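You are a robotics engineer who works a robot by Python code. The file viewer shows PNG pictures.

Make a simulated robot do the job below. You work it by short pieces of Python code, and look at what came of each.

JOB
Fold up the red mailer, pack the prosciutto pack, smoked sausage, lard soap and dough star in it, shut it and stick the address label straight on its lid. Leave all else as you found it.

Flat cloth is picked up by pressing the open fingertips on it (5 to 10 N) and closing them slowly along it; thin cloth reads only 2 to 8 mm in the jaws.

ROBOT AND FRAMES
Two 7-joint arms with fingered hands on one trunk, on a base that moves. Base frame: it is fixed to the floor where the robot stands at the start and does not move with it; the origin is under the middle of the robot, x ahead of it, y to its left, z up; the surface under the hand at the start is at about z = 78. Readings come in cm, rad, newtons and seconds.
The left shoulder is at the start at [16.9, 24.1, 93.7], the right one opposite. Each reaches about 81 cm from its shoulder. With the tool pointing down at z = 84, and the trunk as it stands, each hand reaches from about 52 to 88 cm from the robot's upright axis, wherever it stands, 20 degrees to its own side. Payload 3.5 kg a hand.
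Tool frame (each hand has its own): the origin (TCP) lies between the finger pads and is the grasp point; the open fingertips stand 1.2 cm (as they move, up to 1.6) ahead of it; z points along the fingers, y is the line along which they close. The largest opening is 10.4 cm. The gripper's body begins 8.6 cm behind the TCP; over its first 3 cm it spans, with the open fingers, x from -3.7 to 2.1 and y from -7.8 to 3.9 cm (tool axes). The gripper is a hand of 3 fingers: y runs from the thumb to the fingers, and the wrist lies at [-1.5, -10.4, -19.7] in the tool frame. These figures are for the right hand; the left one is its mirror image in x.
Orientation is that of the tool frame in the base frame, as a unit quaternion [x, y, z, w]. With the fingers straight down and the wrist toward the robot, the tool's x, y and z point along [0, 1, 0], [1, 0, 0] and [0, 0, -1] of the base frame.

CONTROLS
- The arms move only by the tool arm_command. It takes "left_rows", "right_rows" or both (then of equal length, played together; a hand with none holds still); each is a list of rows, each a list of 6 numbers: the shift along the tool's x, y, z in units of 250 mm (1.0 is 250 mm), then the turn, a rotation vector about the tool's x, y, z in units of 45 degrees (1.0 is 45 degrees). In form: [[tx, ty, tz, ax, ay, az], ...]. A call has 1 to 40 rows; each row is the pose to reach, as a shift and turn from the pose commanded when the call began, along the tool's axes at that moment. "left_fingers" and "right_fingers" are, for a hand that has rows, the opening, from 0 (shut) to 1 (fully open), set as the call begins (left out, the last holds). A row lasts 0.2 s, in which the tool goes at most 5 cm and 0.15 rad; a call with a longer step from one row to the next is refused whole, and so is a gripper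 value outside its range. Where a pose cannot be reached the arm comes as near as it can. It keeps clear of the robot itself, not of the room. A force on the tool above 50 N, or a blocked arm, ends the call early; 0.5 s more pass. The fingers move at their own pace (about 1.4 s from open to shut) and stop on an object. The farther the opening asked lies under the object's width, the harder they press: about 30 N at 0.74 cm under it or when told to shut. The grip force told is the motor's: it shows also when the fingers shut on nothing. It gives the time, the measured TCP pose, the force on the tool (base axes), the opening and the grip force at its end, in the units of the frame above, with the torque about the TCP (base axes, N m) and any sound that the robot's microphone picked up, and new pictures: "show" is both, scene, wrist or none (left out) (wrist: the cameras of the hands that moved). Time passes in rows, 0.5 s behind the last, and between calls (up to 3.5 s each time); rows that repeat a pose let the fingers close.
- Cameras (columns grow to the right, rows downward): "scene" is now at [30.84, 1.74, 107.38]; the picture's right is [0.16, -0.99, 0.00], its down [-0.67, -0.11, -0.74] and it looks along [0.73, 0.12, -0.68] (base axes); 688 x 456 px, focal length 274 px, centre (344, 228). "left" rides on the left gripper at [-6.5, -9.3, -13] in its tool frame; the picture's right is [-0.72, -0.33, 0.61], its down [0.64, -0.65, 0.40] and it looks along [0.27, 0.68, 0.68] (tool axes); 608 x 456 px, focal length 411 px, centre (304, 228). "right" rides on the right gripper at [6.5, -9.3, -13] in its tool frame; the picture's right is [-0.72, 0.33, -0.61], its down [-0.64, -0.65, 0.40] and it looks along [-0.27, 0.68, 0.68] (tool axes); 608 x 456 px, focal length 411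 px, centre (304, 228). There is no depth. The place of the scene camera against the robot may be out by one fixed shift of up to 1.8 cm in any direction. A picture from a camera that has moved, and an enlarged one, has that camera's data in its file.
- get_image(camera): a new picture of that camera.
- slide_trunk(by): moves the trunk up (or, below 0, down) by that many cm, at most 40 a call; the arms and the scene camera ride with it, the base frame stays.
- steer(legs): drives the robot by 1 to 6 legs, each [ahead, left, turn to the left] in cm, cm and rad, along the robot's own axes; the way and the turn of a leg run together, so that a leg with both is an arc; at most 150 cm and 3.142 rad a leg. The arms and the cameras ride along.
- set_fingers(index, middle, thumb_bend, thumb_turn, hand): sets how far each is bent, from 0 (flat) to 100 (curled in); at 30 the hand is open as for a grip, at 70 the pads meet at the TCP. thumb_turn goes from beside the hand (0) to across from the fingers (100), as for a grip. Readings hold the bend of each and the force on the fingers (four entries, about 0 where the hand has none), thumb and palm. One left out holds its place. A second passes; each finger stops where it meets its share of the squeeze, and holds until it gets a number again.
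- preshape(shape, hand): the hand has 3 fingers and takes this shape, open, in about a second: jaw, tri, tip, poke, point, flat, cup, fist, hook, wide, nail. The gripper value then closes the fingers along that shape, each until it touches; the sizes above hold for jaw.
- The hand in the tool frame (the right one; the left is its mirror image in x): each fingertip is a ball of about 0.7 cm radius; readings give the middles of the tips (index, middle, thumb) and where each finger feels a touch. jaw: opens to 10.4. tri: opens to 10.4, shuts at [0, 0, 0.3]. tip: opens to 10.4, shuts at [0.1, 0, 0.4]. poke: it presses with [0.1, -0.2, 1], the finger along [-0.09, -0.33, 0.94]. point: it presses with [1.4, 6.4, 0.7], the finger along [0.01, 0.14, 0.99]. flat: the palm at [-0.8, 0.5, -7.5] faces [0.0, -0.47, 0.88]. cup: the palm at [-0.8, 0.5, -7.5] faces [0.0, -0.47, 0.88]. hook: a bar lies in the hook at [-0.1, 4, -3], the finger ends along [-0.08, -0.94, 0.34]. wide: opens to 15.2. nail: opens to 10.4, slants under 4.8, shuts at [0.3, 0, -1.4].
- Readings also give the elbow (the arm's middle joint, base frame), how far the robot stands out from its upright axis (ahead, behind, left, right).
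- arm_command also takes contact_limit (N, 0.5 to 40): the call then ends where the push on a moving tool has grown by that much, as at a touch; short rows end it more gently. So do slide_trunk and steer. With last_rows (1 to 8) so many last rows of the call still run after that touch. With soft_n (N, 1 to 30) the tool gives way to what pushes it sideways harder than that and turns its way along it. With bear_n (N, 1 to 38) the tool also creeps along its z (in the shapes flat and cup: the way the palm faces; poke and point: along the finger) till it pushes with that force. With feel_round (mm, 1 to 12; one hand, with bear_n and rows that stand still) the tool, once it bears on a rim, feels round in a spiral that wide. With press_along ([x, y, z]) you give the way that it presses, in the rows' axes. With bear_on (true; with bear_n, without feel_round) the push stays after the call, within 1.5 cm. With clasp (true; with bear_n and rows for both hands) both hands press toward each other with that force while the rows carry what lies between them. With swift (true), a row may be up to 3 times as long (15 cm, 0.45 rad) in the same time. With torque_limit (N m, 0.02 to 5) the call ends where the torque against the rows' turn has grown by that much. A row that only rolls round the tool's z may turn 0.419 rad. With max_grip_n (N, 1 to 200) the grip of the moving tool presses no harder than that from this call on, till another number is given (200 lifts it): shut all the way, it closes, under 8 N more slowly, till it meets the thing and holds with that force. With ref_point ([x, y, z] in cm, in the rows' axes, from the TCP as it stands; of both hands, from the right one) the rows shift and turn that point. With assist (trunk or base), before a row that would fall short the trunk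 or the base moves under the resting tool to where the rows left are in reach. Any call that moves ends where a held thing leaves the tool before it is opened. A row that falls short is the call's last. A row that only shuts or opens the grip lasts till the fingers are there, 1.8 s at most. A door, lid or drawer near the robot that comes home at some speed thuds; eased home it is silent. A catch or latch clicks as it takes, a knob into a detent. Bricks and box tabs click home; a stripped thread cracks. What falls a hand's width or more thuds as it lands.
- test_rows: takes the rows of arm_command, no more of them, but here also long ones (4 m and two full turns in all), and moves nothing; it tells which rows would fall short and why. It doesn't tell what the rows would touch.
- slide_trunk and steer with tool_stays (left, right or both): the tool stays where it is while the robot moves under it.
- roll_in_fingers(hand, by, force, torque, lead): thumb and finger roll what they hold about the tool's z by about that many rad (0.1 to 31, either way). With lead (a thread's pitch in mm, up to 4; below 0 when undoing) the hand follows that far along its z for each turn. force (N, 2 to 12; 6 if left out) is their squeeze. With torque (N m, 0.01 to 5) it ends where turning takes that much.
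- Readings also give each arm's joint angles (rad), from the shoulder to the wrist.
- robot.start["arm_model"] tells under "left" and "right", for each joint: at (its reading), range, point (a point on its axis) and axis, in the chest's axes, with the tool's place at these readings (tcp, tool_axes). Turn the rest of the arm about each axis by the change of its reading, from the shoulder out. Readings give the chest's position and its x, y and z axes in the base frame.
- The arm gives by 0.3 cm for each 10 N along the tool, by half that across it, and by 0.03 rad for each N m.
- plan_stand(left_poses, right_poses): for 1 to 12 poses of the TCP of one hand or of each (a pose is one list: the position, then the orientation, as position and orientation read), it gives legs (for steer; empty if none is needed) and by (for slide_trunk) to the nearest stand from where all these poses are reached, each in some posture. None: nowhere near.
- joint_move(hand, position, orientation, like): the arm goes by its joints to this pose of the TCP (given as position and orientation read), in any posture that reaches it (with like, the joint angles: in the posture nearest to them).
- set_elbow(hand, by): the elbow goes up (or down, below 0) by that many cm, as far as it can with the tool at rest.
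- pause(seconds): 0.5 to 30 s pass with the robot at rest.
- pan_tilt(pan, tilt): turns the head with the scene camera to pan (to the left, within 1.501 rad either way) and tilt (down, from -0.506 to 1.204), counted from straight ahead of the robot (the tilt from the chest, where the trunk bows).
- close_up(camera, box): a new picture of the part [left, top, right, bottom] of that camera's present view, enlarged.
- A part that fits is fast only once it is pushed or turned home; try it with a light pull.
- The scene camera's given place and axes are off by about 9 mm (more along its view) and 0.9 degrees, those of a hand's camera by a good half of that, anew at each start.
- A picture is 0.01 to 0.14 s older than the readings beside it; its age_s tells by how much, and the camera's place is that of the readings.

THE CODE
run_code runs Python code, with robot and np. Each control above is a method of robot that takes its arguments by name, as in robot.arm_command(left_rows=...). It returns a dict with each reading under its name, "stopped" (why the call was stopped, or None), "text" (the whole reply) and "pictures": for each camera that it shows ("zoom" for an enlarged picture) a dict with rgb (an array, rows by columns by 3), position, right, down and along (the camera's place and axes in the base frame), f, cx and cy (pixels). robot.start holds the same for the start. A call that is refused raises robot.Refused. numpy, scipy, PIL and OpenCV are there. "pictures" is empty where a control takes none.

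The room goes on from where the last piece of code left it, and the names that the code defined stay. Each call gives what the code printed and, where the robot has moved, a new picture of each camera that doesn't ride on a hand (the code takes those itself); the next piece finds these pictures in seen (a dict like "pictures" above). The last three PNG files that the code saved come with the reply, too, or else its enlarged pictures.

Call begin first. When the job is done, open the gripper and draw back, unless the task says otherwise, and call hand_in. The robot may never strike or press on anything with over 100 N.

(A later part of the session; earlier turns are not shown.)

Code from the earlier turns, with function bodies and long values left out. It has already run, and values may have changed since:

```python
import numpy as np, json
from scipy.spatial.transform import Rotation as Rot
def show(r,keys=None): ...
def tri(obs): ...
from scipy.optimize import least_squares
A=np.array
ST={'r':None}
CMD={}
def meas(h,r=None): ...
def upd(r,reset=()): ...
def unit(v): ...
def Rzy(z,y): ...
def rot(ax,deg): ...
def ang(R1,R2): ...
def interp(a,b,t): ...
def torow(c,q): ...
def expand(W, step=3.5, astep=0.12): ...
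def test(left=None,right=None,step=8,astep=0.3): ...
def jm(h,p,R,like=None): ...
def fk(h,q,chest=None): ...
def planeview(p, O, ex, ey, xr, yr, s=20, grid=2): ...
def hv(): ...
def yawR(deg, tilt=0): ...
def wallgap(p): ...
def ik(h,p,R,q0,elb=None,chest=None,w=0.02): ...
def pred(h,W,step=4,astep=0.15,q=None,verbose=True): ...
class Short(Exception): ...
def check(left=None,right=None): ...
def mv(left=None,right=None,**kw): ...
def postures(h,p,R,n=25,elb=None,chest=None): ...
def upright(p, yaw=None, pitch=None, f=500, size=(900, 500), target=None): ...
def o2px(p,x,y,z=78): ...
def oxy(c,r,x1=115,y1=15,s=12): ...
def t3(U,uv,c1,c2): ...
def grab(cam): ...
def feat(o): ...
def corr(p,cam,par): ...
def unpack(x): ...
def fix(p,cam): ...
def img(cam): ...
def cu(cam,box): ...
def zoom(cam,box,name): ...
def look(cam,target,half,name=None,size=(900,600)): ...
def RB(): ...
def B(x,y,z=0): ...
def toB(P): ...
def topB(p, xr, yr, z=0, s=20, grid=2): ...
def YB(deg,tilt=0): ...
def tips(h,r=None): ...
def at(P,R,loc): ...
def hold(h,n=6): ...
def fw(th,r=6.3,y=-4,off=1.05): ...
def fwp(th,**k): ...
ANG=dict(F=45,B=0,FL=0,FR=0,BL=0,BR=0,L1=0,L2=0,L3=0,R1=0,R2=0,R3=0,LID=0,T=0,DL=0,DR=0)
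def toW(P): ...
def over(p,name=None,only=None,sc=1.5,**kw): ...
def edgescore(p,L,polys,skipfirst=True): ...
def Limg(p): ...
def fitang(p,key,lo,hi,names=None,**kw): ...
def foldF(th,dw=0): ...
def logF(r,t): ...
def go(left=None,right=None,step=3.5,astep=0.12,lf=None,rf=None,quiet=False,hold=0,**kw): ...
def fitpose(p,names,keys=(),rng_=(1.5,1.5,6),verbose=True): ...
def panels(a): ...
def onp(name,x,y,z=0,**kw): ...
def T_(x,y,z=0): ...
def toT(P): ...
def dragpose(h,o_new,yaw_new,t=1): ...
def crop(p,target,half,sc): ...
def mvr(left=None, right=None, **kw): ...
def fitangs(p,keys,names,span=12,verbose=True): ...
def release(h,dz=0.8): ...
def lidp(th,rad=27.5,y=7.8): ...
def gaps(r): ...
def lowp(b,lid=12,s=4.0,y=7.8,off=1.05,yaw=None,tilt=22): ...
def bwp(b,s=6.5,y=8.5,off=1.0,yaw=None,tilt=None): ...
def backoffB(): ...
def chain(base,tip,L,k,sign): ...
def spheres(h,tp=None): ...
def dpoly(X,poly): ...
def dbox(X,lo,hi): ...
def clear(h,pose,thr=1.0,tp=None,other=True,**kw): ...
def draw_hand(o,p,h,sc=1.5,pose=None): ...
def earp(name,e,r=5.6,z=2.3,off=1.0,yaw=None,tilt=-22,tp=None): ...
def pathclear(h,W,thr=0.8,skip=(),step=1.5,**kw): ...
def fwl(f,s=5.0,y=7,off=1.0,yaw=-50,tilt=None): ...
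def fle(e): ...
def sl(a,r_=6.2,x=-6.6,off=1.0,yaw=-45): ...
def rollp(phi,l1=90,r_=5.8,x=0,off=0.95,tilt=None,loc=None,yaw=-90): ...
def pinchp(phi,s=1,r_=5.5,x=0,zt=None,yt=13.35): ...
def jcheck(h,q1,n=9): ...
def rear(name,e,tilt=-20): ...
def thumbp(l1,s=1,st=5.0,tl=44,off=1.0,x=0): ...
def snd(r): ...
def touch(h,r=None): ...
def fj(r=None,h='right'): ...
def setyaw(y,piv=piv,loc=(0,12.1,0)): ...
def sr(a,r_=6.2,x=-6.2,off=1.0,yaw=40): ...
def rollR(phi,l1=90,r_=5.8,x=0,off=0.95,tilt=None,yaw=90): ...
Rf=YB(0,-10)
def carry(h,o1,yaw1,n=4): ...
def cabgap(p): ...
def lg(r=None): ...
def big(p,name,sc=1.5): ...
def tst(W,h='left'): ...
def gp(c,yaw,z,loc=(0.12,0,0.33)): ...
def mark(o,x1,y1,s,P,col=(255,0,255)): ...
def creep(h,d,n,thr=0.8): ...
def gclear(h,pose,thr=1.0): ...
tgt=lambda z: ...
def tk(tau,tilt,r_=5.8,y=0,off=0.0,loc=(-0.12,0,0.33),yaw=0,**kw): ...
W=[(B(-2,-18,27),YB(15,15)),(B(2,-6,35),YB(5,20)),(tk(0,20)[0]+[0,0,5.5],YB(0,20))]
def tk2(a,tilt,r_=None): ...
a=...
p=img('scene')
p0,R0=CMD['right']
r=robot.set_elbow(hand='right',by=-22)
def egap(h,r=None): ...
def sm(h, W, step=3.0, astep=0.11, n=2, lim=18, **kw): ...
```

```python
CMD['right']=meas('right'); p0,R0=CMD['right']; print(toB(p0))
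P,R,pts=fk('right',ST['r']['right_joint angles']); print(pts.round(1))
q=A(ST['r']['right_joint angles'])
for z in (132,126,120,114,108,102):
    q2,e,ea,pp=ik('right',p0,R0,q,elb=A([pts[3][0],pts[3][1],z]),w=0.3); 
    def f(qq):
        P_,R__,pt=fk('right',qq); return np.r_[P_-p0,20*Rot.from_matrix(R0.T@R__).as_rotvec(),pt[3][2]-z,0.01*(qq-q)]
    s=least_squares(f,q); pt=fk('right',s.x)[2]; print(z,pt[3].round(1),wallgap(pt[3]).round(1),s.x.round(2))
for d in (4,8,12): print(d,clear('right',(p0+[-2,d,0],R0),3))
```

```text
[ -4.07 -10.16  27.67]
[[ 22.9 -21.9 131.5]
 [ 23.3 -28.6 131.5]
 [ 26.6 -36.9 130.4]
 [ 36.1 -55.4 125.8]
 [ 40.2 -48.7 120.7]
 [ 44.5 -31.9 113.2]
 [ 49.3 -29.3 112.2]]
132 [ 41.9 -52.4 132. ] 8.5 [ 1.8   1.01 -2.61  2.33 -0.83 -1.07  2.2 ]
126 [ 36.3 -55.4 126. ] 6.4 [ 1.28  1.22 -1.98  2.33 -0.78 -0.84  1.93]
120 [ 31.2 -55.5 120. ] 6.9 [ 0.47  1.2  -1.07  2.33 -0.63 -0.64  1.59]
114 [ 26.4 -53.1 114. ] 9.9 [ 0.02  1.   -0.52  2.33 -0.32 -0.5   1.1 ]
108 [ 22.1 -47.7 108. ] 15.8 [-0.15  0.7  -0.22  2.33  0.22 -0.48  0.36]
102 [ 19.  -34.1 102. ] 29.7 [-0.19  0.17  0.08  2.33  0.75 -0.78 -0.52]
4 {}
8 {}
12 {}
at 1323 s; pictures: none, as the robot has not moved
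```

```python
CMD['left']=meas('left')
r=mvr(left=(CMD['left'][0]+[0,0,1.5],CMD['left'][1]),step=0.4,quiet=True)
r=mvr(left=(CMD['left'][0]+RB()@[-3,0,6],CMD['left'][1]),quiet=True)
r=robot.steer(legs=[[0,4.2,0]]); upd(r,['left','right']); show(r); print(r['robot x, y, heading'],gaps(r),lg())
if not r['stopped'] and egap('right')>9.5:
    r=robot.set_elbow(hand='right',by=-22); upd(r,['right']); show(r); print(gaps(r),r['right_joint angles'])
```

```text
L p=[57.01  3.77 92.17] F=[0.4 0.1 0.3] w=4.87 ff=[0.  0.1 0.  0.1 0.  0. ] elb=[ 32.41  37.45 106.91]
R p=[ 62.47 -16.78 106.  ] F=[-1.   0.  -1.1] w=3.16 ff=[0.  0.1 0.1 0.  0.1 0. ] elb=[ 36.2  -51.34 125.79]
the right forearm leant on something, up to 10 N
stops so far: 3
[18.2, -0.82, 0.046] (np.float64(10.4), np.float64(32.7)) cab elb 20.9 wrist 41.8
L p=[57.02  3.78 92.21] F=[0.3 0.2 0.2] w=4.87 ff=[0.  0.  0.1 0.  0.  0.1] elb=[ 32.2   37.44 107.09]
R p=[ 62.45 -16.76 106.01] F=[ 0.5 -0.2  0.5] w=3.16 ff=[0.  0.  0.  0.  0.1 0. ] elb=[ 22.73 -44.93 109.2 ]
right hand out of reach, approached as far as the arm can: row 1
stops so far: 3
(np.float64(18.4), np.float64(32.7)) [-0.131, 0.771, -0.272, 2.328, 0.101, -0.463, 0.525]
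at 1330 s; pictures: scene
```

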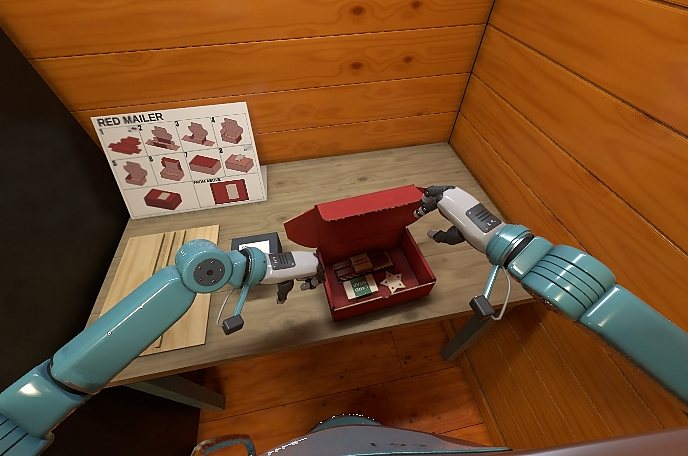

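```python
r=sm('right',[(B(-4,-18,26),YB(35,20)),(B(-1,-26,24),YB(70,5))]); print(gaps(r))
r=robot.preshape(shape='point',hand='right'); upd(r); print(r['right_fingertips'],r['right_bend'])
r=robot.preshape(shape='jaw',hand='left'); upd(r)
r=robot.pan_tilt(pan=-0.2,tilt=0.92); upd(r)
p=img('scene'); over(p,'s.png',sc=2)
Rf=YB(0,-8); W=[(B(-8.1,3,12),Rf),(B(-8.1,2,4.8),Rf)]
print(check(left=W))
```

```text
right done; least elbow gap 11.4 elb [40.87, -41.61, 114.52]
(np.float64(19.1), np.float64(9.7))
[[1.41, 6.61, -0.18], [-0.97, -0.78, -5.19], [1.77, 3.28, -2.63]] [26.0, 97.0, 98.0, 61.0]
(True, 'every row is in reach\nleft fingertips at the last pose, as now bent (base frame): [[61.8, -8.9, 81.9], [61.9, -7.2, 81.8], [50.5, -10.3, 83.7]]')
at 1341 s; pictures: scene, s.png
```

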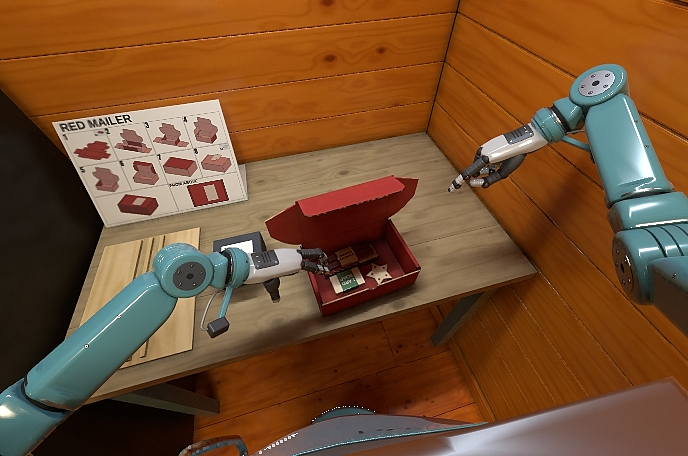

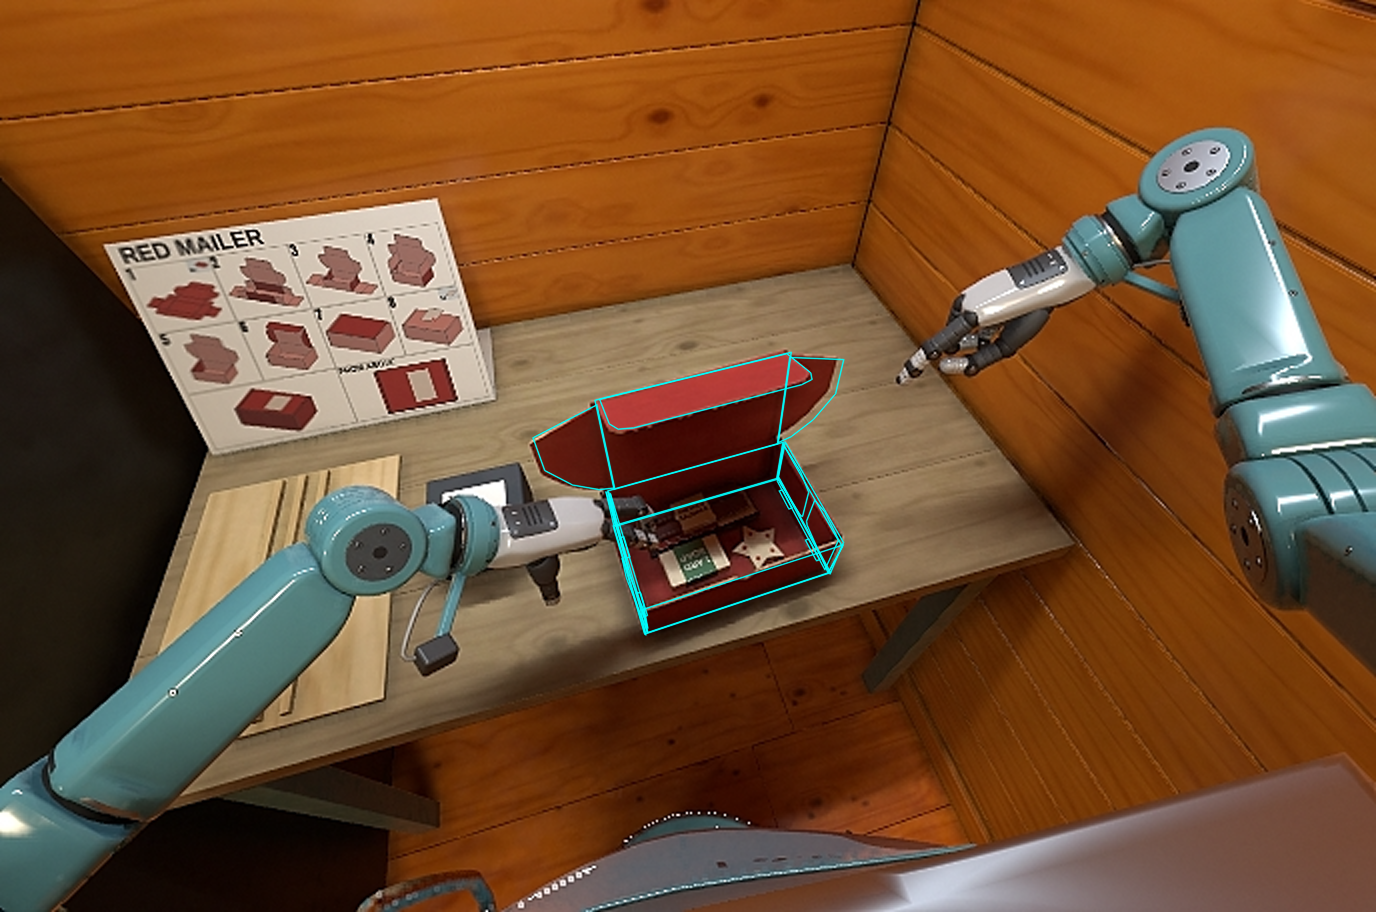

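```python
fitpose(p,['L1','R1','L3','R3','B','base','DR','DL','LID','T'],rng_=(0.3,0.5,1)); fitangs(p,['LID','T'],['LID','T','DR','DL'],span=5); over(p,'s.png',sc=2)
r=sm('left',[(B(-8.1,5,12.5),Rf),(B(-8.1,2,11.5),Rf)],lf=0.35)
r=mvr(left=(B(-8.1,2,4.8),Rf),step=1.5,quiet=True); print(r['left_finger forces'])
r=mvr(left=CMD['left'],lf=0.0,hold=6,max_grip_n=22,quiet=True); print(r['left_finger forces'],touch('left'),r['left_force'])
for k in range(5):
    r=mvr(left=(CMD['left'][0]+[0,0,-0.15],Rf),hold=1,quiet=True)
    if r['left_force'][2]>11: break
print(r['left_force'],r['left_finger forces'],touch('left'))
PTR=A(r['right_fingertips'][0]); print(PTR)
def df(th,s=-1,r_=6.3,h=7.6,off=0.95,yaw=None,tilt=0,loc=None,**kw):
    n='DL' if s>0 else 'DR'; P=onp(n,16.1+h,s*(11.1+r_),-0.15-off,**{n:th},**kw)
    return at(P,YB(-s*(80 if yaw is None else yaw),tilt),loc if loc is not None else (PTL if s>0 else PTR))
q=None
for th in (0,20,45,70,92): print(th,toB(df(th)[0]+df(th)[1]@PTR).round(1),clear('right',df(th),1.2,DR=th))
W=[(df(0)[0]+RB()@[-3,-3,4],df(0)[1]),(df(0)[0]+RB()@[2,-2.6,0],df(0)[1]),(df(0)[0]+RB()@[2,0,0],df(0)[1])]
print(pathclear('right',W,1.2),check(right=W+[df(t) for t in (0,45,92)])); q=pred('right',W)
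```

```text
fit [64.52 -9.66 78.3 ] 11.89 {} score 0.39
{'LID': -2.6, 'T': 74.9} score 0.41
left done; least elbow gap 22.7 elb [36.47, 15.63, 106.9]
[0.0, 0.0, 0.0, 0.1, 0.1, 0.1]
[11.9, 8.0, 0.1, 0.1, 19.3, 0.0] [[-7.82, 1.4, 4.2], [-8.0, 3.06, 4.12], [-8.31, 2.06, 4.5]] [0.7, 0.1, -0.9]
[0.8, 1.6, 12.5] [13.6, 9.7, 0.0, 0.0, 20.9, 0.1] [[-7.81, 1.33, 4.25], [-7.88, 2.97, 4.15], [-8.09, 1.9, 4.55]]
[1.38 6.34 0.03]
0 [  9.6 -17.4  15.6] {'DR': 'index1 -0.2'}
20 [  7.4 -17.3  15.7] {'DR': 'index1 0.1'}
45 [  4.9 -16.2  15.9] {'DR': 'index2 0.0'}
70 [  3.1 -14.1  16. ] {'DR': 'index2 0.0'}
92 [  2.3 -11.8  16.1] {'DR': 'index2 0.0'}
{'DR': 'index2 0.8'} (False, 'right hand would fall short: row 2, 3, 4, 5, 6 (row 2: the arm is stretched; short by 2.4 cm and 0.052 rad; another posture of the arm reaches the last pose; with assist the robot looks for a place from which the rows are in reach)\nright fingertips at the last pose, as now bent (base frame): [[69.2, -20.8, 94.3], [71.8, -27.7, 100.0], [68.9, -24.0, 97.0]]')
right err 3.41 0.186 wall 10.2 q [ 1.23  0.34 -0.43  0.2   1.15 -1.4  -1.91] elb [ 51.08 -32.1  122.96] wrist [ 76.97 -39.14 115.01]
at 1355 s; pictures: scene, s.png
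```

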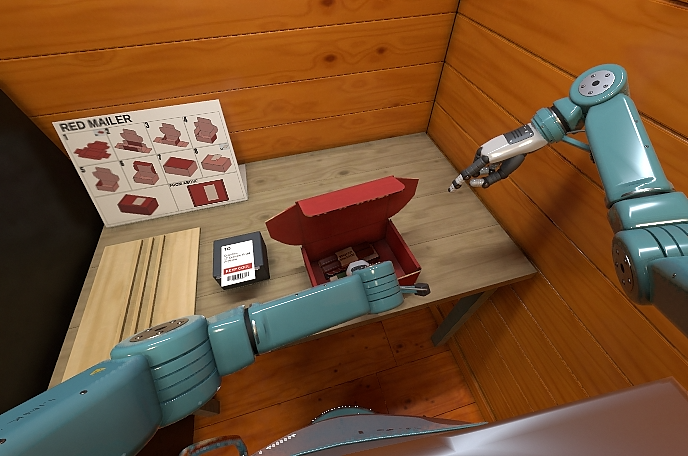

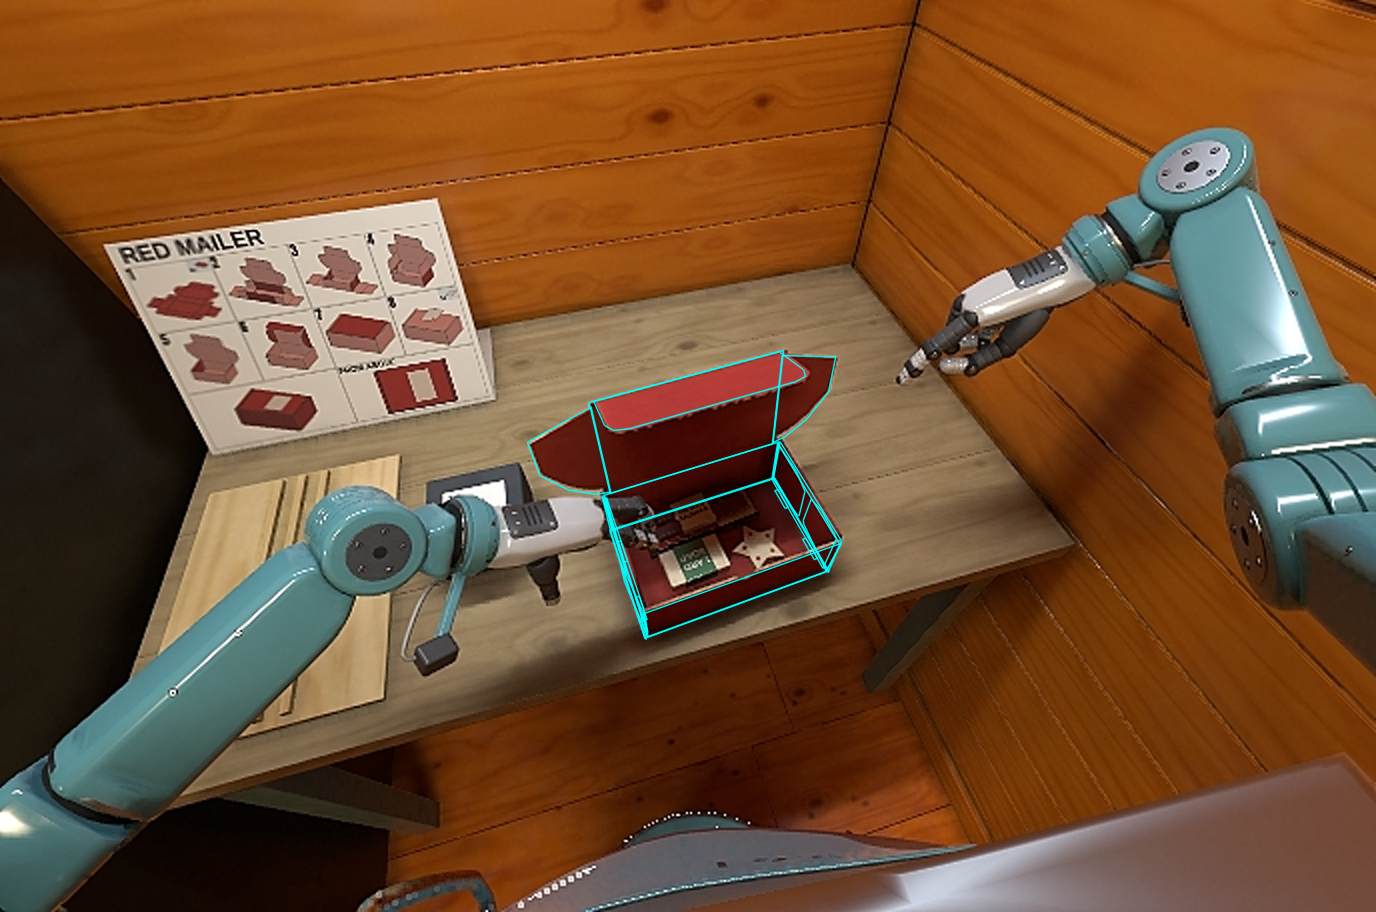

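```python
setyaw(11.0,B(-8,2,0),(-8,2,0))
r=robot.steer(legs=[[8,-0.6,0]],tool_stays='both'); upd(r); show(r); print(r['robot x, y, heading'],gaps(r),lg())
r=robot.slide_trunk(by=-3,tool_stays='both'); upd(r); show(r); print(gaps(r),lg(),r['chest position'])
W=[(df(0)[0]+RB()@[-3,-3,4],df(0)[1]),(df(0)[0]+RB()@[1.5,-2.6,0],df(0)[1]),(df(0)[0]+RB()@[1.5,0,0],df(0)[1])]
print(pathclear('right',W,1.2),check(right=W+[df(t) for t in (0,45,92)])); q=pred('right',W)
```

```text
L p=[56.28 -9.45 82.89] F=[ 0.5  0.6 10.5] w=0.13 ff=[13.7  9.1  0.   0.  21.5  0. ] elb=[ 45.02  18.61 106.8 ]
R p=[ 68.22 -35.73 102.11] F=[ 0.7 -0.9  0.2] w=0.0 ff=[0.  0.1 0.  0.  0.  0. ] elb=[ 41.25 -44.63 111.02]
stops so far: 3
[26.13, -0.94, 0.043] (np.float64(16.7), np.float64(9.9)) cab elb 40.9 wrist 68.7
L p=[56.27 -9.46 82.96] F=[-0.1  0.2  2.3] w=0.09 ff=[12.4  7.8  0.   0.1 20.3  0.1] elb=[ 46.02  19.1  104.23]
R p=[ 68.18 -35.76 102.15] F=[ 0.1 -0.1  0.4] w=0.0 ff=[0.  0.  0.  0.1 0.1 0.1] elb=[ 42.3  -45.08 109.03]
stops so far: 3
(np.float64(15.9), np.float64(9.8)) cab elb 40.8 wrist 68.8 [28.59, -0.72, 128.9]
{'DR': 'index2 0.8'} (True, 'every row is in reach\nright fingertips at the last pose, as now bent (base frame): [[69.1, -20.9, 94.4], [71.5, -27.9, 100.1], [68.7, -24.1, 97.1]]')
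right err 0.00 0.000 wall 10.1 q [ 0.91  0.5  -0.25  0.87  1.17 -1.73 -1.59] elb [ 54.24 -37.39 112.98] wrist [ 81.91 -41.47 113.62]
at 1358 s; pictures: scene
```

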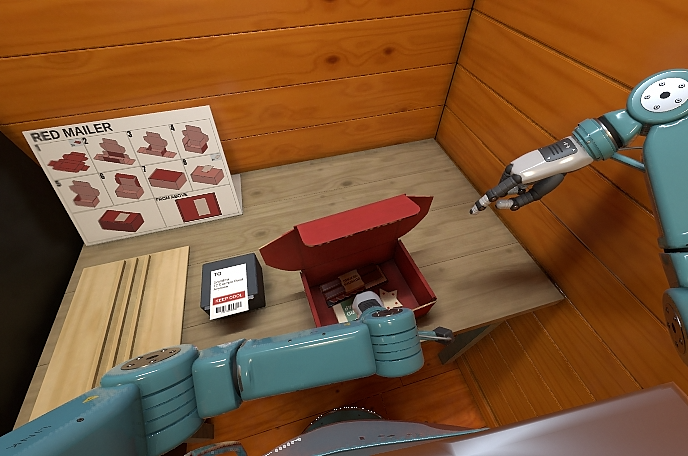

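```python
def press(h,N,n=8):
    for k in range(n):
        if ST['r'][h+'_force'][2]>N: break
        mvr(**{h:(CMD[h][0]+[0,0,-0.15],CMD[h][1])},hold=1,quiet=True)
    return ST['r'][h+'_force']
print(press('left',13))
r=sm('right',W,step=2); print(gaps(r))
for th in (0,12,24,36):
    r=mvr(right=df(th),step=0.6,hold=1,quiet=True); print(th,r['right_finger forces'],touch('right'),r['left_force'])
ANG['DR']=20; ANG['LID']=5
p=img('scene'); fitangs(p,['LID'],['LID','T','DL'],span=10); fitangs(p,['DR'],['DR'],span=20); over(p,'s.png',sc=2)
Zs=look('scene',B(3,-10,16),13); over(Zs,'z.png',sc=1.3)
```

```text
OFF (kept) left 0.88 cm 0.014 rad
OFF (kept) left 1.00 cm 0.015 rad
OFF (kept) left 1.14 cm 0.014 rad
[-1.8, 2.8, 14.5]
right done; least elbow gap 16.8 elb [53.99, -36.83, 112.48]
(np.float64(22.3), np.float64(14.5))
0 [0.5, 0.1, 0.0, 0.0, 0.0, 0.1] [] [-2.2, 2.3, 12.8]
12 [0.8, 0.1, 0.0, 0.0, 0.1, 0.0] [[7.59, -17.51, 15.53], None, None] [-2.0, 2.8, 12.9]
24 [1.1, 0.0, 0.0, 0.1, 0.0, 0.0] [[6.49, -17.28, 15.56], None, None] [-1.9, 2.8, 13.2]
36 [1.9, 0.0, 0.1, 0.0, 0.0, 0.1] [[5.27, -16.46, 15.34], None, None] [-1.8, 3.3, 13.0]
{'LID': 17.9} score 0.38
{'DR': 9.9} score 0.34
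at 1373 s; pictures: scene, s.png, z.png
```

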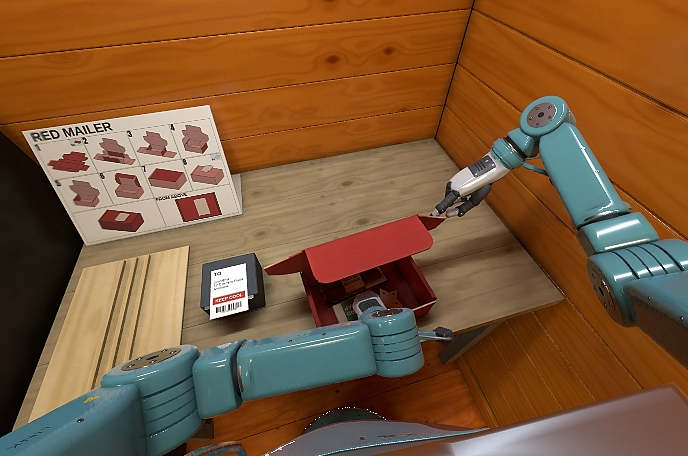

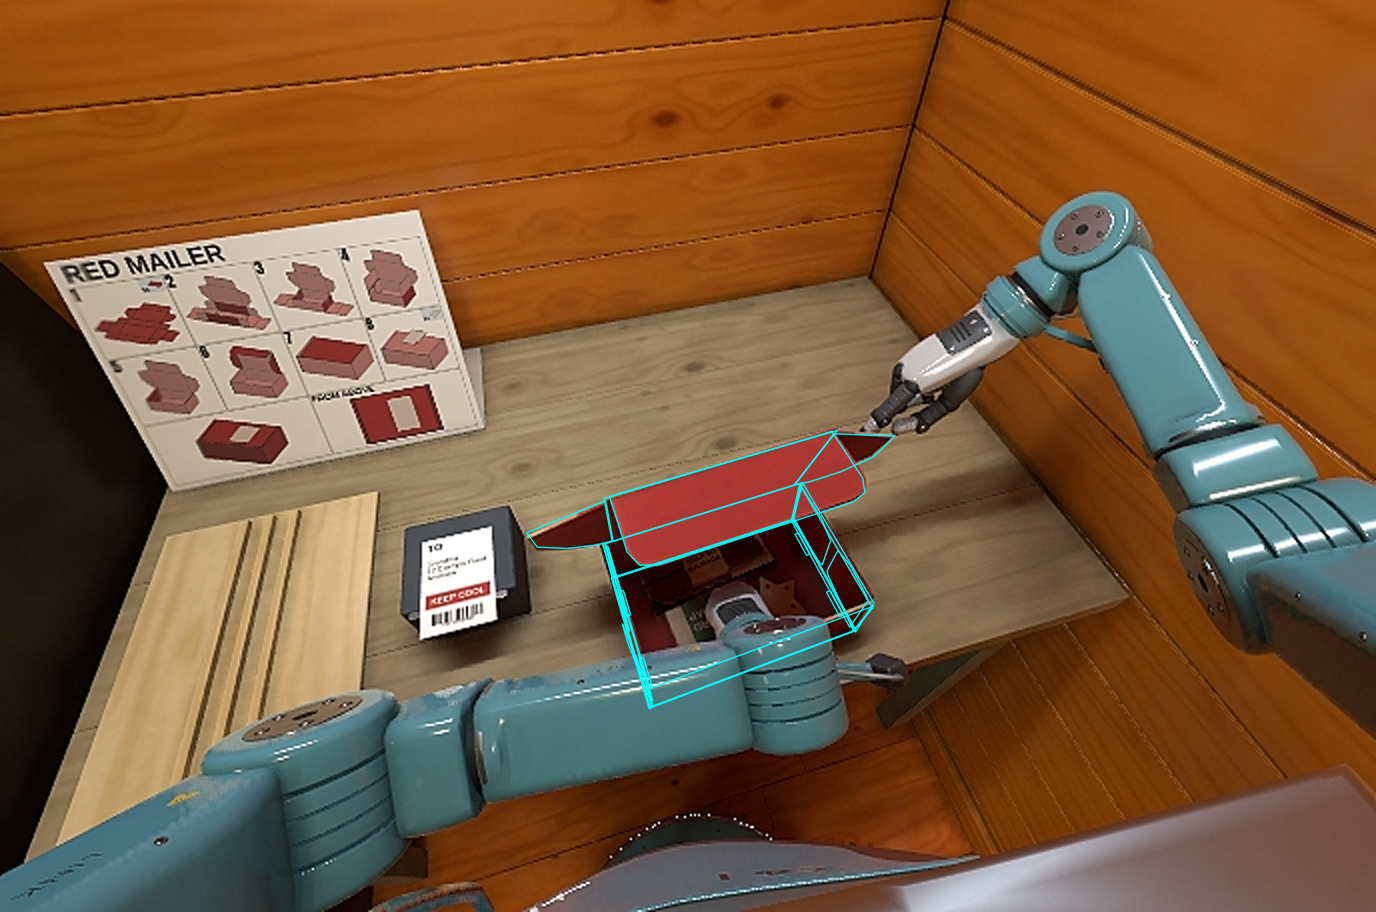

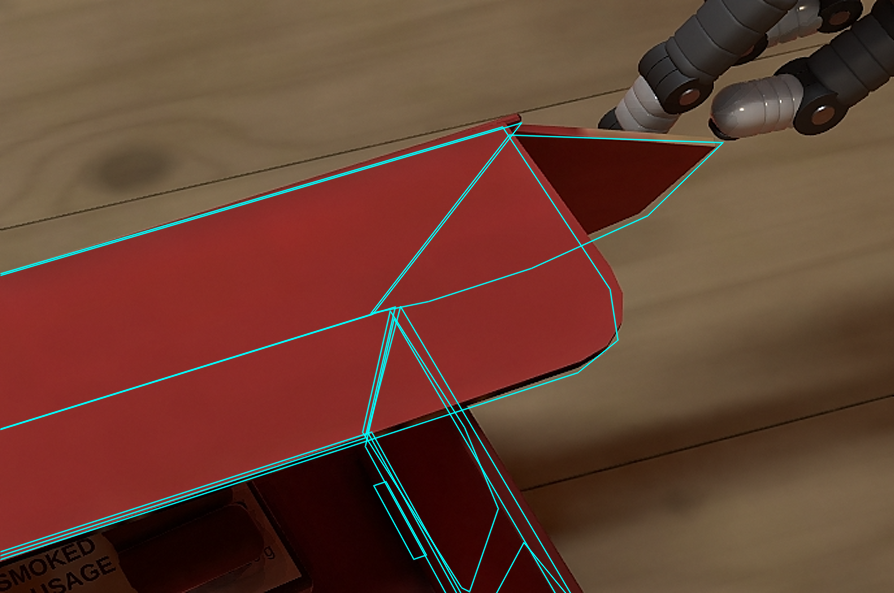

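```python
ANG.update(LID=-2.6,DR=0)
r=mvr(right=[df(24),df(12),df(0),W[2]],step=1,quiet=True); print(r['right_finger forces'])
r=sm('right',[W[1],(W[1][0]+RB()@[-9,0,0],W[1][1])],step=2); print(gaps(r))
p=img('scene'); ANG['LID']=3; fitangs(p,['LID'],['LID','T','DL','DR'],span=8); fitangs(p,['DR'],['DR'],span=10); over(p,'s.png',sc=2)
def RS(psi,s=-1,pitch=0):
    # side pinch: tool z level, heading psi from the inward direction toward +X; thumb in front
    z=A([np.sin(np.radians(psi)),-s*np.cos(np.radians(psi)),0]); y=A([np.cos(np.radians(psi)),s*np.sin(np.radians(psi)),0])
    R=Rzy(z,y); return RB()@rot(y,-s*pitch)@R
print(RS(25).round(2),RS(25,pitch=20).round(2))
def dp(th,psi,s=-1,r_=5.7,h=9.0,pitch=15,**kw):
    n='DL' if s>0 else 'DR'; P=onp(n,16.1+h,s*(11.1+r_),-0.15,**{n:th},**kw); return at(P,RS(psi,s,pitch),(0.12*s,0,0.33))
for th,psi in [(0,25),(20,38),(40,46),(60,50),(90,52),(115,55)]:
    w=dp(th,psi); print(th,toB(w[0]).round(1),toB(w[0]+w[1]@A([-1.5,-10.4,-19.7])).round(1),{k:v for k,v in clear('right',w,2,tp=[[0.6,0.8,0.4],[-1.1,0.8,0.4],[0,-0.9,0.3]],DR=th).items() if k!='DR'})
```

```text
[0.1, 0.1, 0.0, 0.0, 0.0, 0.1]
right done; least elbow gap 18.0 elb [47.19, -38.18, 106.12]
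(np.float64(22.3), np.float64(11.3))
{'LID': 1.7} score 0.40
{'DR': -0.1} score 0.49
[[ 0.    0.97  0.24]
 [ 0.   -0.24  0.97]
 [ 1.    0.    0.  ]] [[-0.08  0.97  0.23]
 [-0.33 -0.24  0.91]
 [ 0.94  0.    0.34]]
0 [  7.9 -17.1  17.1] [ -9.4 -29.6  10.5] {}
20 [  5.9 -16.7  17.1] [-13.8 -25.   10.5] {}
40 [  4.2 -15.7  17.1] [-16.5 -21.2  10.5] {}
60 [  2.9 -14.2  17.1] [-18.1 -18.2  10.5] {}
90 [  2.1 -11.3  17.1] [-19.  -14.6  10.5] {'other': 'camera-camera 3.2'}
115 [ 2.6 -8.9 17.1] [-18.6 -11.1  10.5] {'F': 'flange 1.8', 'FR': 'flange 2.0', 'other': 'camera-camera -0.1'}
at 1379 s; pictures: scene, s.png
```

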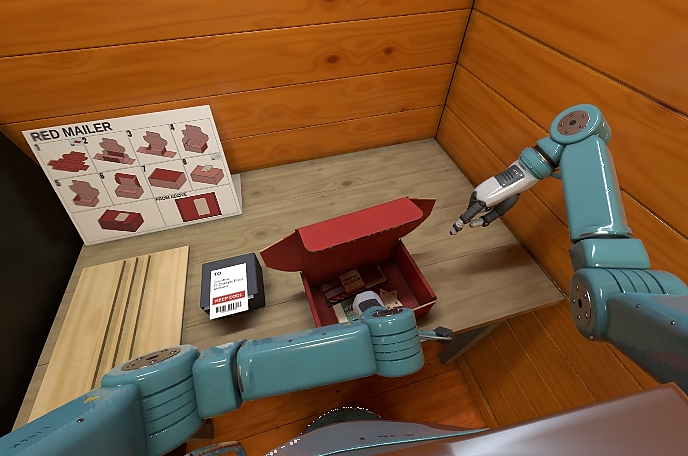

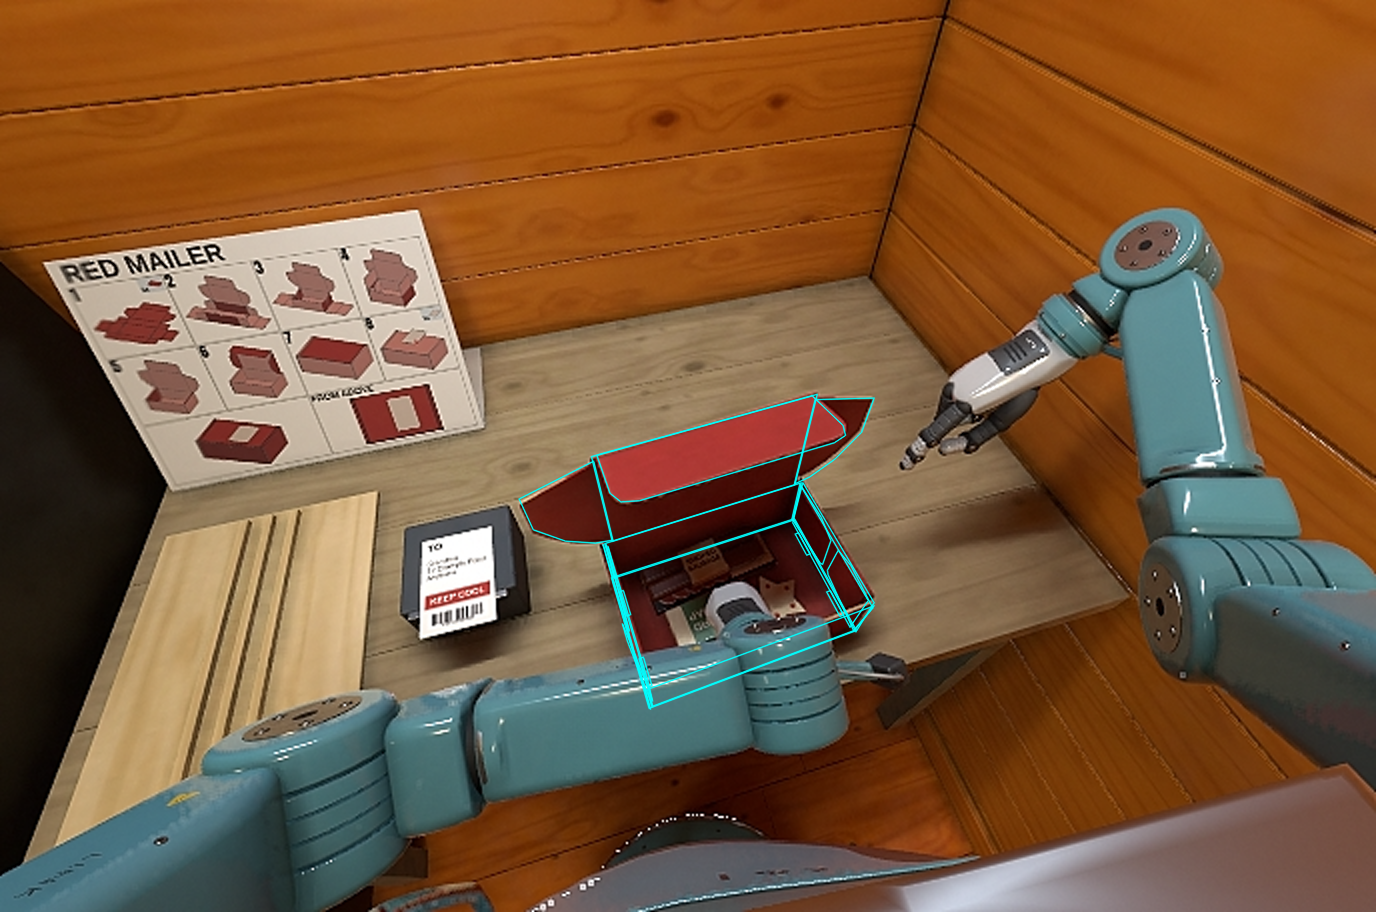

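```python
TPc=[[0.6,0.8,0.4],[-1.1,0.8,0.4],[0,-0.9,0.3]]
plan=[(0,22),(20,36),(40,44),(60,47),(90,47),(115,47)]
for pt in (-15,-25):
    W=[dp(th,psi,pitch=pt) for th,psi in plan]
    for (th,psi),w in zip(plan,W):
        print(th,toB(w[0]+w[1]@A([-1.5,-10.4,-19.7])).round(1),{k:v for k,v in clear('right',w,2,tp=TPc,DR=th).items() if k!='DR'})
    pre=[(B(0,-25,17),YB(45,20)),(W[0][0]-W[0][1][:,2]*6,W[0][1])]
    print(check(right=pre+W)); q=pred('right',pre); q=pred('right',W,q=q)
```

```text
0 [ -8.9 -31.2  20.9] {}
20 [-13.9 -26.3  20.9] {}
40 [-16.7 -22.4  20.9] {}
60 [-18.4 -19.8  20.9] {}
90 [-19.1 -16.9  20.9] {}
115 [-18.6 -14.5  20.9] {'other': 'wrist-camera 3.3'}
(True, 'every row is in reach\nright fingertips at the last pose, as now bent (base frame): [[74.0, -21.3, 96.9], [64.8, -22.2, 96.0], [70.0, -21.5, 98.0]]')
right err 0.00 0.000 wall 7.8 q [ 0.42 -0.03  1.    1.5   1.06 -1.68 -0.09] elb [ 43.5  -25.6  100.85] wrist [ 60.53 -47.8  100.75]
right err 0.00 0.000 wall 7.5 q [-0.26 -0.39  0.43  2.08  1.06 -0.82  0.09] elb [ 24.32 -14.53 101.06] wrist [ 48.99 -27.58  99.18]
0 [ -8.6 -30.3  24.3] {}
20 [-13.3 -25.5  24.3] {}
40 [-16.1 -21.7  24.2] {}
60 [-17.6 -19.1  24.2] {}
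90 [-18.4 -16.3  24.2] {}
115 [-17.9 -13.9  24.2] {}
(True, 'every row is in reach\nright fingertips at the last pose, as now bent (base frame): [[74.2, -21.1, 96.8], [65.0, -22.0, 97.1], [70.3, -21.1, 98.4]]')
right err 0.00 0.000 wall 8.9 q [ 0.42 -0.05  0.94  1.66  0.93 -1.7  -0.05] elb [ 43.64 -24.79 100.88] wrist [ 60.79 -46.49 105.1 ]
right err 0.00 0.000 wall 8.6 q [-0.26 -0.39  0.38  2.19  0.74 -0.88  0.26] elb [ 24.53 -14.39 101.06] wrist [ 49.56 -26.8  102.55]
at 1379 s; pictures: scene
```

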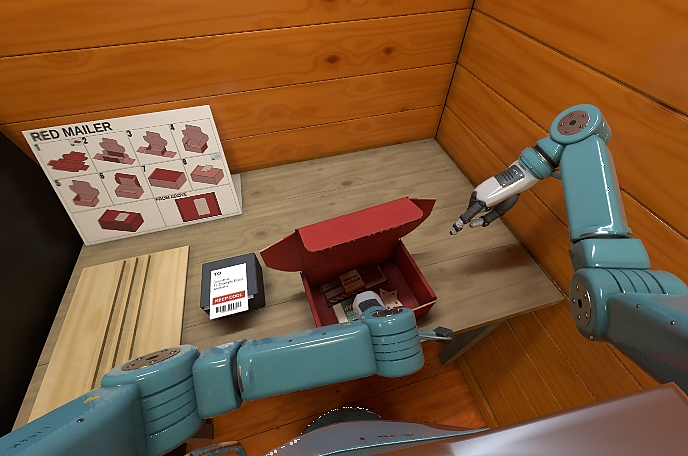

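```python
r=robot.preshape(shape='jaw',hand='right'); upd(r)
r=mvr(right=CMD['right'],rf=0.42,hold=4,quiet=True)
PT_=-22
w0=dp(0,24,pitch=PT_); wa=dp(0,34,pitch=PT_)
pre=[(B(-1,-23,17),YB(45,15)),(B(2,-21.5,17.5),wa[1]),(wa[0]+RB()@[-0.3,-4.6,0.3],wa[1])]
print(pathclear('right',pre+[w0],1.2)); q=pred('right',pre+[w0])
r=sm('right',pre,step=2.5); print(gaps(r))
Rc=look('right',onp('DR',25,-17),7,size=(1000,800)); over(Rc,'r.png',sc=1,only=['DR','LID'])
```

```text
{}
right err 0.00 0.000 wall 10.9 q [ 0.4  -0.21  0.94  1.66  0.87 -1.59 -0.12] elb [ 42.81 -19.92 100.93] wrist [ 61.18 -41.01 101.58]
right done; least elbow gap 20.4 elb [33.38, -32.73, 99.52]
(np.float64(29.3), np.float64(15.9))
at 1391 s; pictures: scene, r.png
```

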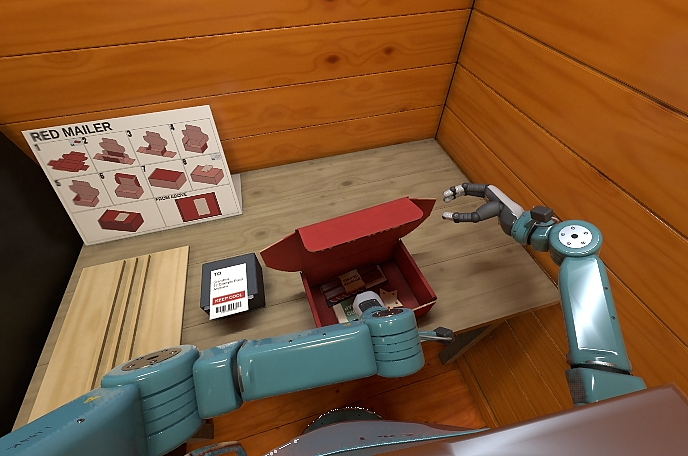

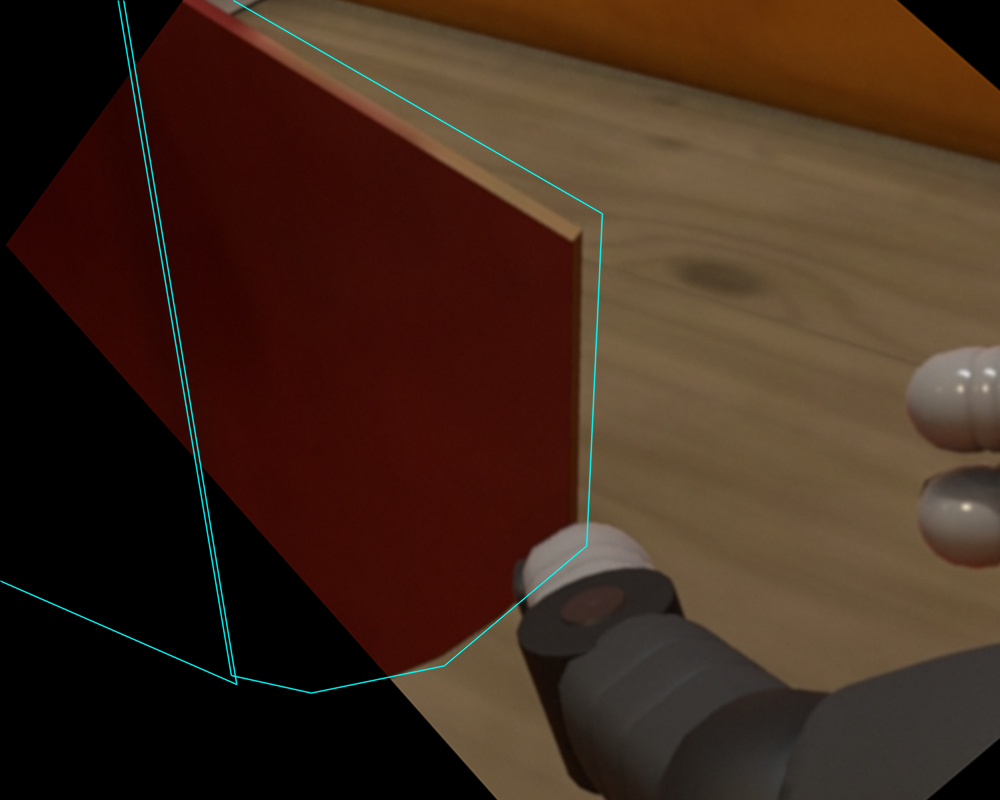

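```python
print(press('left',15))
r=mvr(right=[dp(0,30,r_=5.4,pitch=PT_),dp(0,22,r_=5.4,pitch=PT_)],step=1,quiet=True); print(r['right_finger forces'],gaps(r))
r=mvr(right=CMD['right'],rf=0.0,max_grip_n=15,hold=7,quiet=True); print(r['right_finger forces'],touch('right'),r.get('right_mean force'))
for th,psi in [(12,32),(24,40),(36,45),(48,48),(60,50)]:
    r=mvr(right=dp(th,psi,r_=5.4,pitch=PT_),step=0.5,astep=0.06,hold=2,quiet=True); print(th,r.get('right_mean force'),r['right_wrist_torque'],r['right_finger forces'],touch('right'),r['left_force'])
    if np.linalg.norm(r['right_force'])>11: break
p=img('scene'); over(p,'s.png',sc=2,DR=th)
```

```text
OFF (kept) left 1.12 cm 0.015 rad
OFF (kept) left 1.41 cm 0.018 rad
[-0.5, 2.5, 17.5]
[0.1, 0.1, 0.0, 0.0, 0.1, 0.0] (np.float64(27.6), np.float64(17.2))
[9.3, 3.3, 0.0, 0.1, 12.8, 0.1] [[8.06, -16.21, 17.68], [8.06, -17.08, 15.9], [7.8, -16.22, 16.98]] [0.16, 0.06, 0.08]
12 [0.64, 0.52, -0.15] [-0.03, 0.01, 0.06] [11.9, 2.6, 0.1, 0.0, 14.1, 0.1] [[6.88, -16.32, 17.46], [6.92, -17.05, 16.11], [6.7, -16.18, 17.25]] [0.2, 1.1, 17.3]
24 [1.21, -1.58, 0.26] [-0.05, 0.02, 0.05] [12.3, 4.0, 0.0, 0.1, 14.9, 0.0] [[5.93, -16.0, 17.33], [5.97, -16.75, 16.04], [5.8, -15.84, 17.1]] [-0.1, 2.0, 17.5]
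36 [1.55, -2.72, -0.02] [0.01, -0.04, -0.01] [12.9, 3.1, 0.1, 0.0, 13.4, 0.0] [[4.84, -15.52, 17.32], [4.67, -16.15, 15.99], [4.59, -15.37, 17.01]] [-1.4, 0.9, 16.7]
48 [1.77, -2.87, -0.11] [-0.03, -0.04, -0.04] [13.5, 2.1, 0.1, 0.0, 12.3, 0.0] [[4.16, -14.67, 17.46], [3.77, -15.14, 16.1], [3.78, -14.66, 17.25]] [-0.6, 1.9, 17.3]
60 [2.02, -2.9, 0.66] [-0.03, -0.03, -0.06] [14.3, 1.1, 0.0, 0.1, 11.8, 0.0] [[3.91, -13.94, 17.25], [3.45, -14.29, 15.98], [3.37, -13.92, 17.03]] [-1.7, 1.7, 17.1]
at 1404 s; pictures: scene, s.png
```

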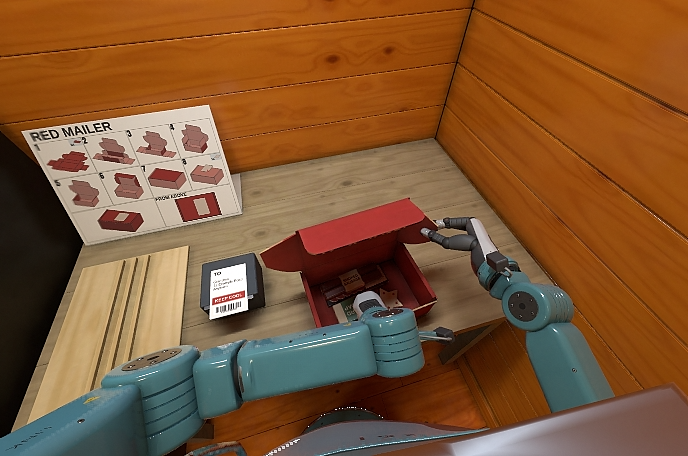

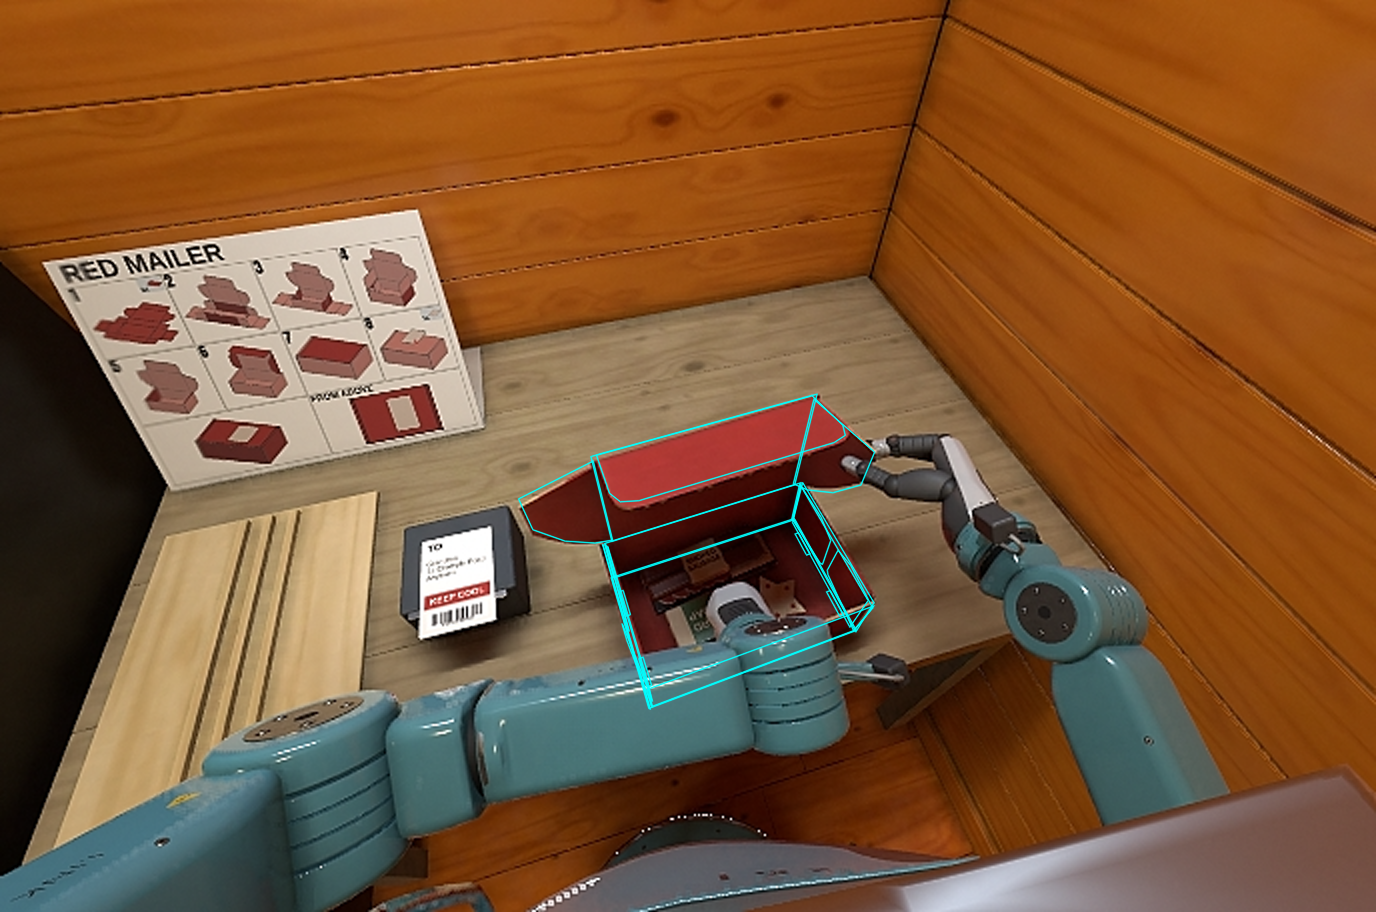

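```python
for th,psi in [(72,53),(84,56)]:
    r=mvr(right=dp(th,psi,r_=5.4,pitch=PT_),step=0.5,astep=0.06,hold=1,quiet=True,max_grip_n=9); print(th,r['right_force'],r['right_finger forces'],touch('right'))
r=robot.set_fingers(thumb_bend=48,hand='right'); upd(r); print(r['right_finger forces'],touch('right'),r['right_fingertips'])
FI=A(r['right_fingertips'][0])
def dpi(th,psi,s=-1,r_=5.6,h=9.3,pitch=-22,off=0.62,loc=None,**kw):
    n='DL' if s>0 else 'DR'; P=onp(n,16.1+h,s*(11.1+r_),-0.3-off,**{n:th},**kw); return at(P,RS(psi,s,pitch),FI if loc is None else loc)
for th,psi in [(92,54),(100,52),(108,52),(116,52)]:
    w=dpi(th,psi); c_=clear('right',w,1.5,DR=th); 
    r=mvr(right=w,step=0.5,astep=0.06,hold=1,quiet=True); print(th,c_,r['right_finger forces'],touch('right'))
p=img('scene'); over(p,'s.png',sc=2,DR=th)
Rc=img('right'); over(Rc,'r.png',only=['DR','LID','T'],DR=th)
Lc=img('left'); over(Lc,'l.png',only=['DR','LID','T'],DR=th)
```

```text
72 [2.9, -4.1, 0.1] [12.0, 0.1, 0.0, 0.1, 8.2, 0.0] [[3.48, -12.88, 17.6], None, [2.71, -12.82, 17.37]]
84 [2.8, -4.7, -0.3] [14.0, 0.1, 0.0, 0.0, 8.9, 0.1] [[3.32, -11.75, 17.63], None, [1.91, -11.67, 17.37]]
[1.6, 0.1, 0.0, 0.1, 0.0, 0.0] [[3.44, -11.56, 17.59], None, None] [[0.56, 0.79, 0.6], [-1.11, 0.69, 0.21], [-0.11, -3.43, 0.21]]
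92 {'DR': 'index3 0.0'} [1.2, 0.4, 0.0, 0.0, 0.0, 0.1] [[2.82, -11.41, 17.37], None, None]
100 {'DR': 'index3 0.3'} [1.7, 0.0, 0.0, 0.0, 0.1, 0.1] [[2.85, -10.74, 17.37], None, None]
108 {'DR': 'index3 0.2'} [1.7, 0.0, 0.1, 0.1, 0.0, 0.1] [[3.21, -9.95, 17.52], None, None]
116 {'DR': 'index3 0.1', 'other': 'wrist-camera 2.7'} [1.9, 0.0, 0.1, 0.0, 0.1, 0.1] [[3.46, -9.41, 17.52], None, None]
at 1412 s; pictures: scene, s.png, r.png, l.png
```

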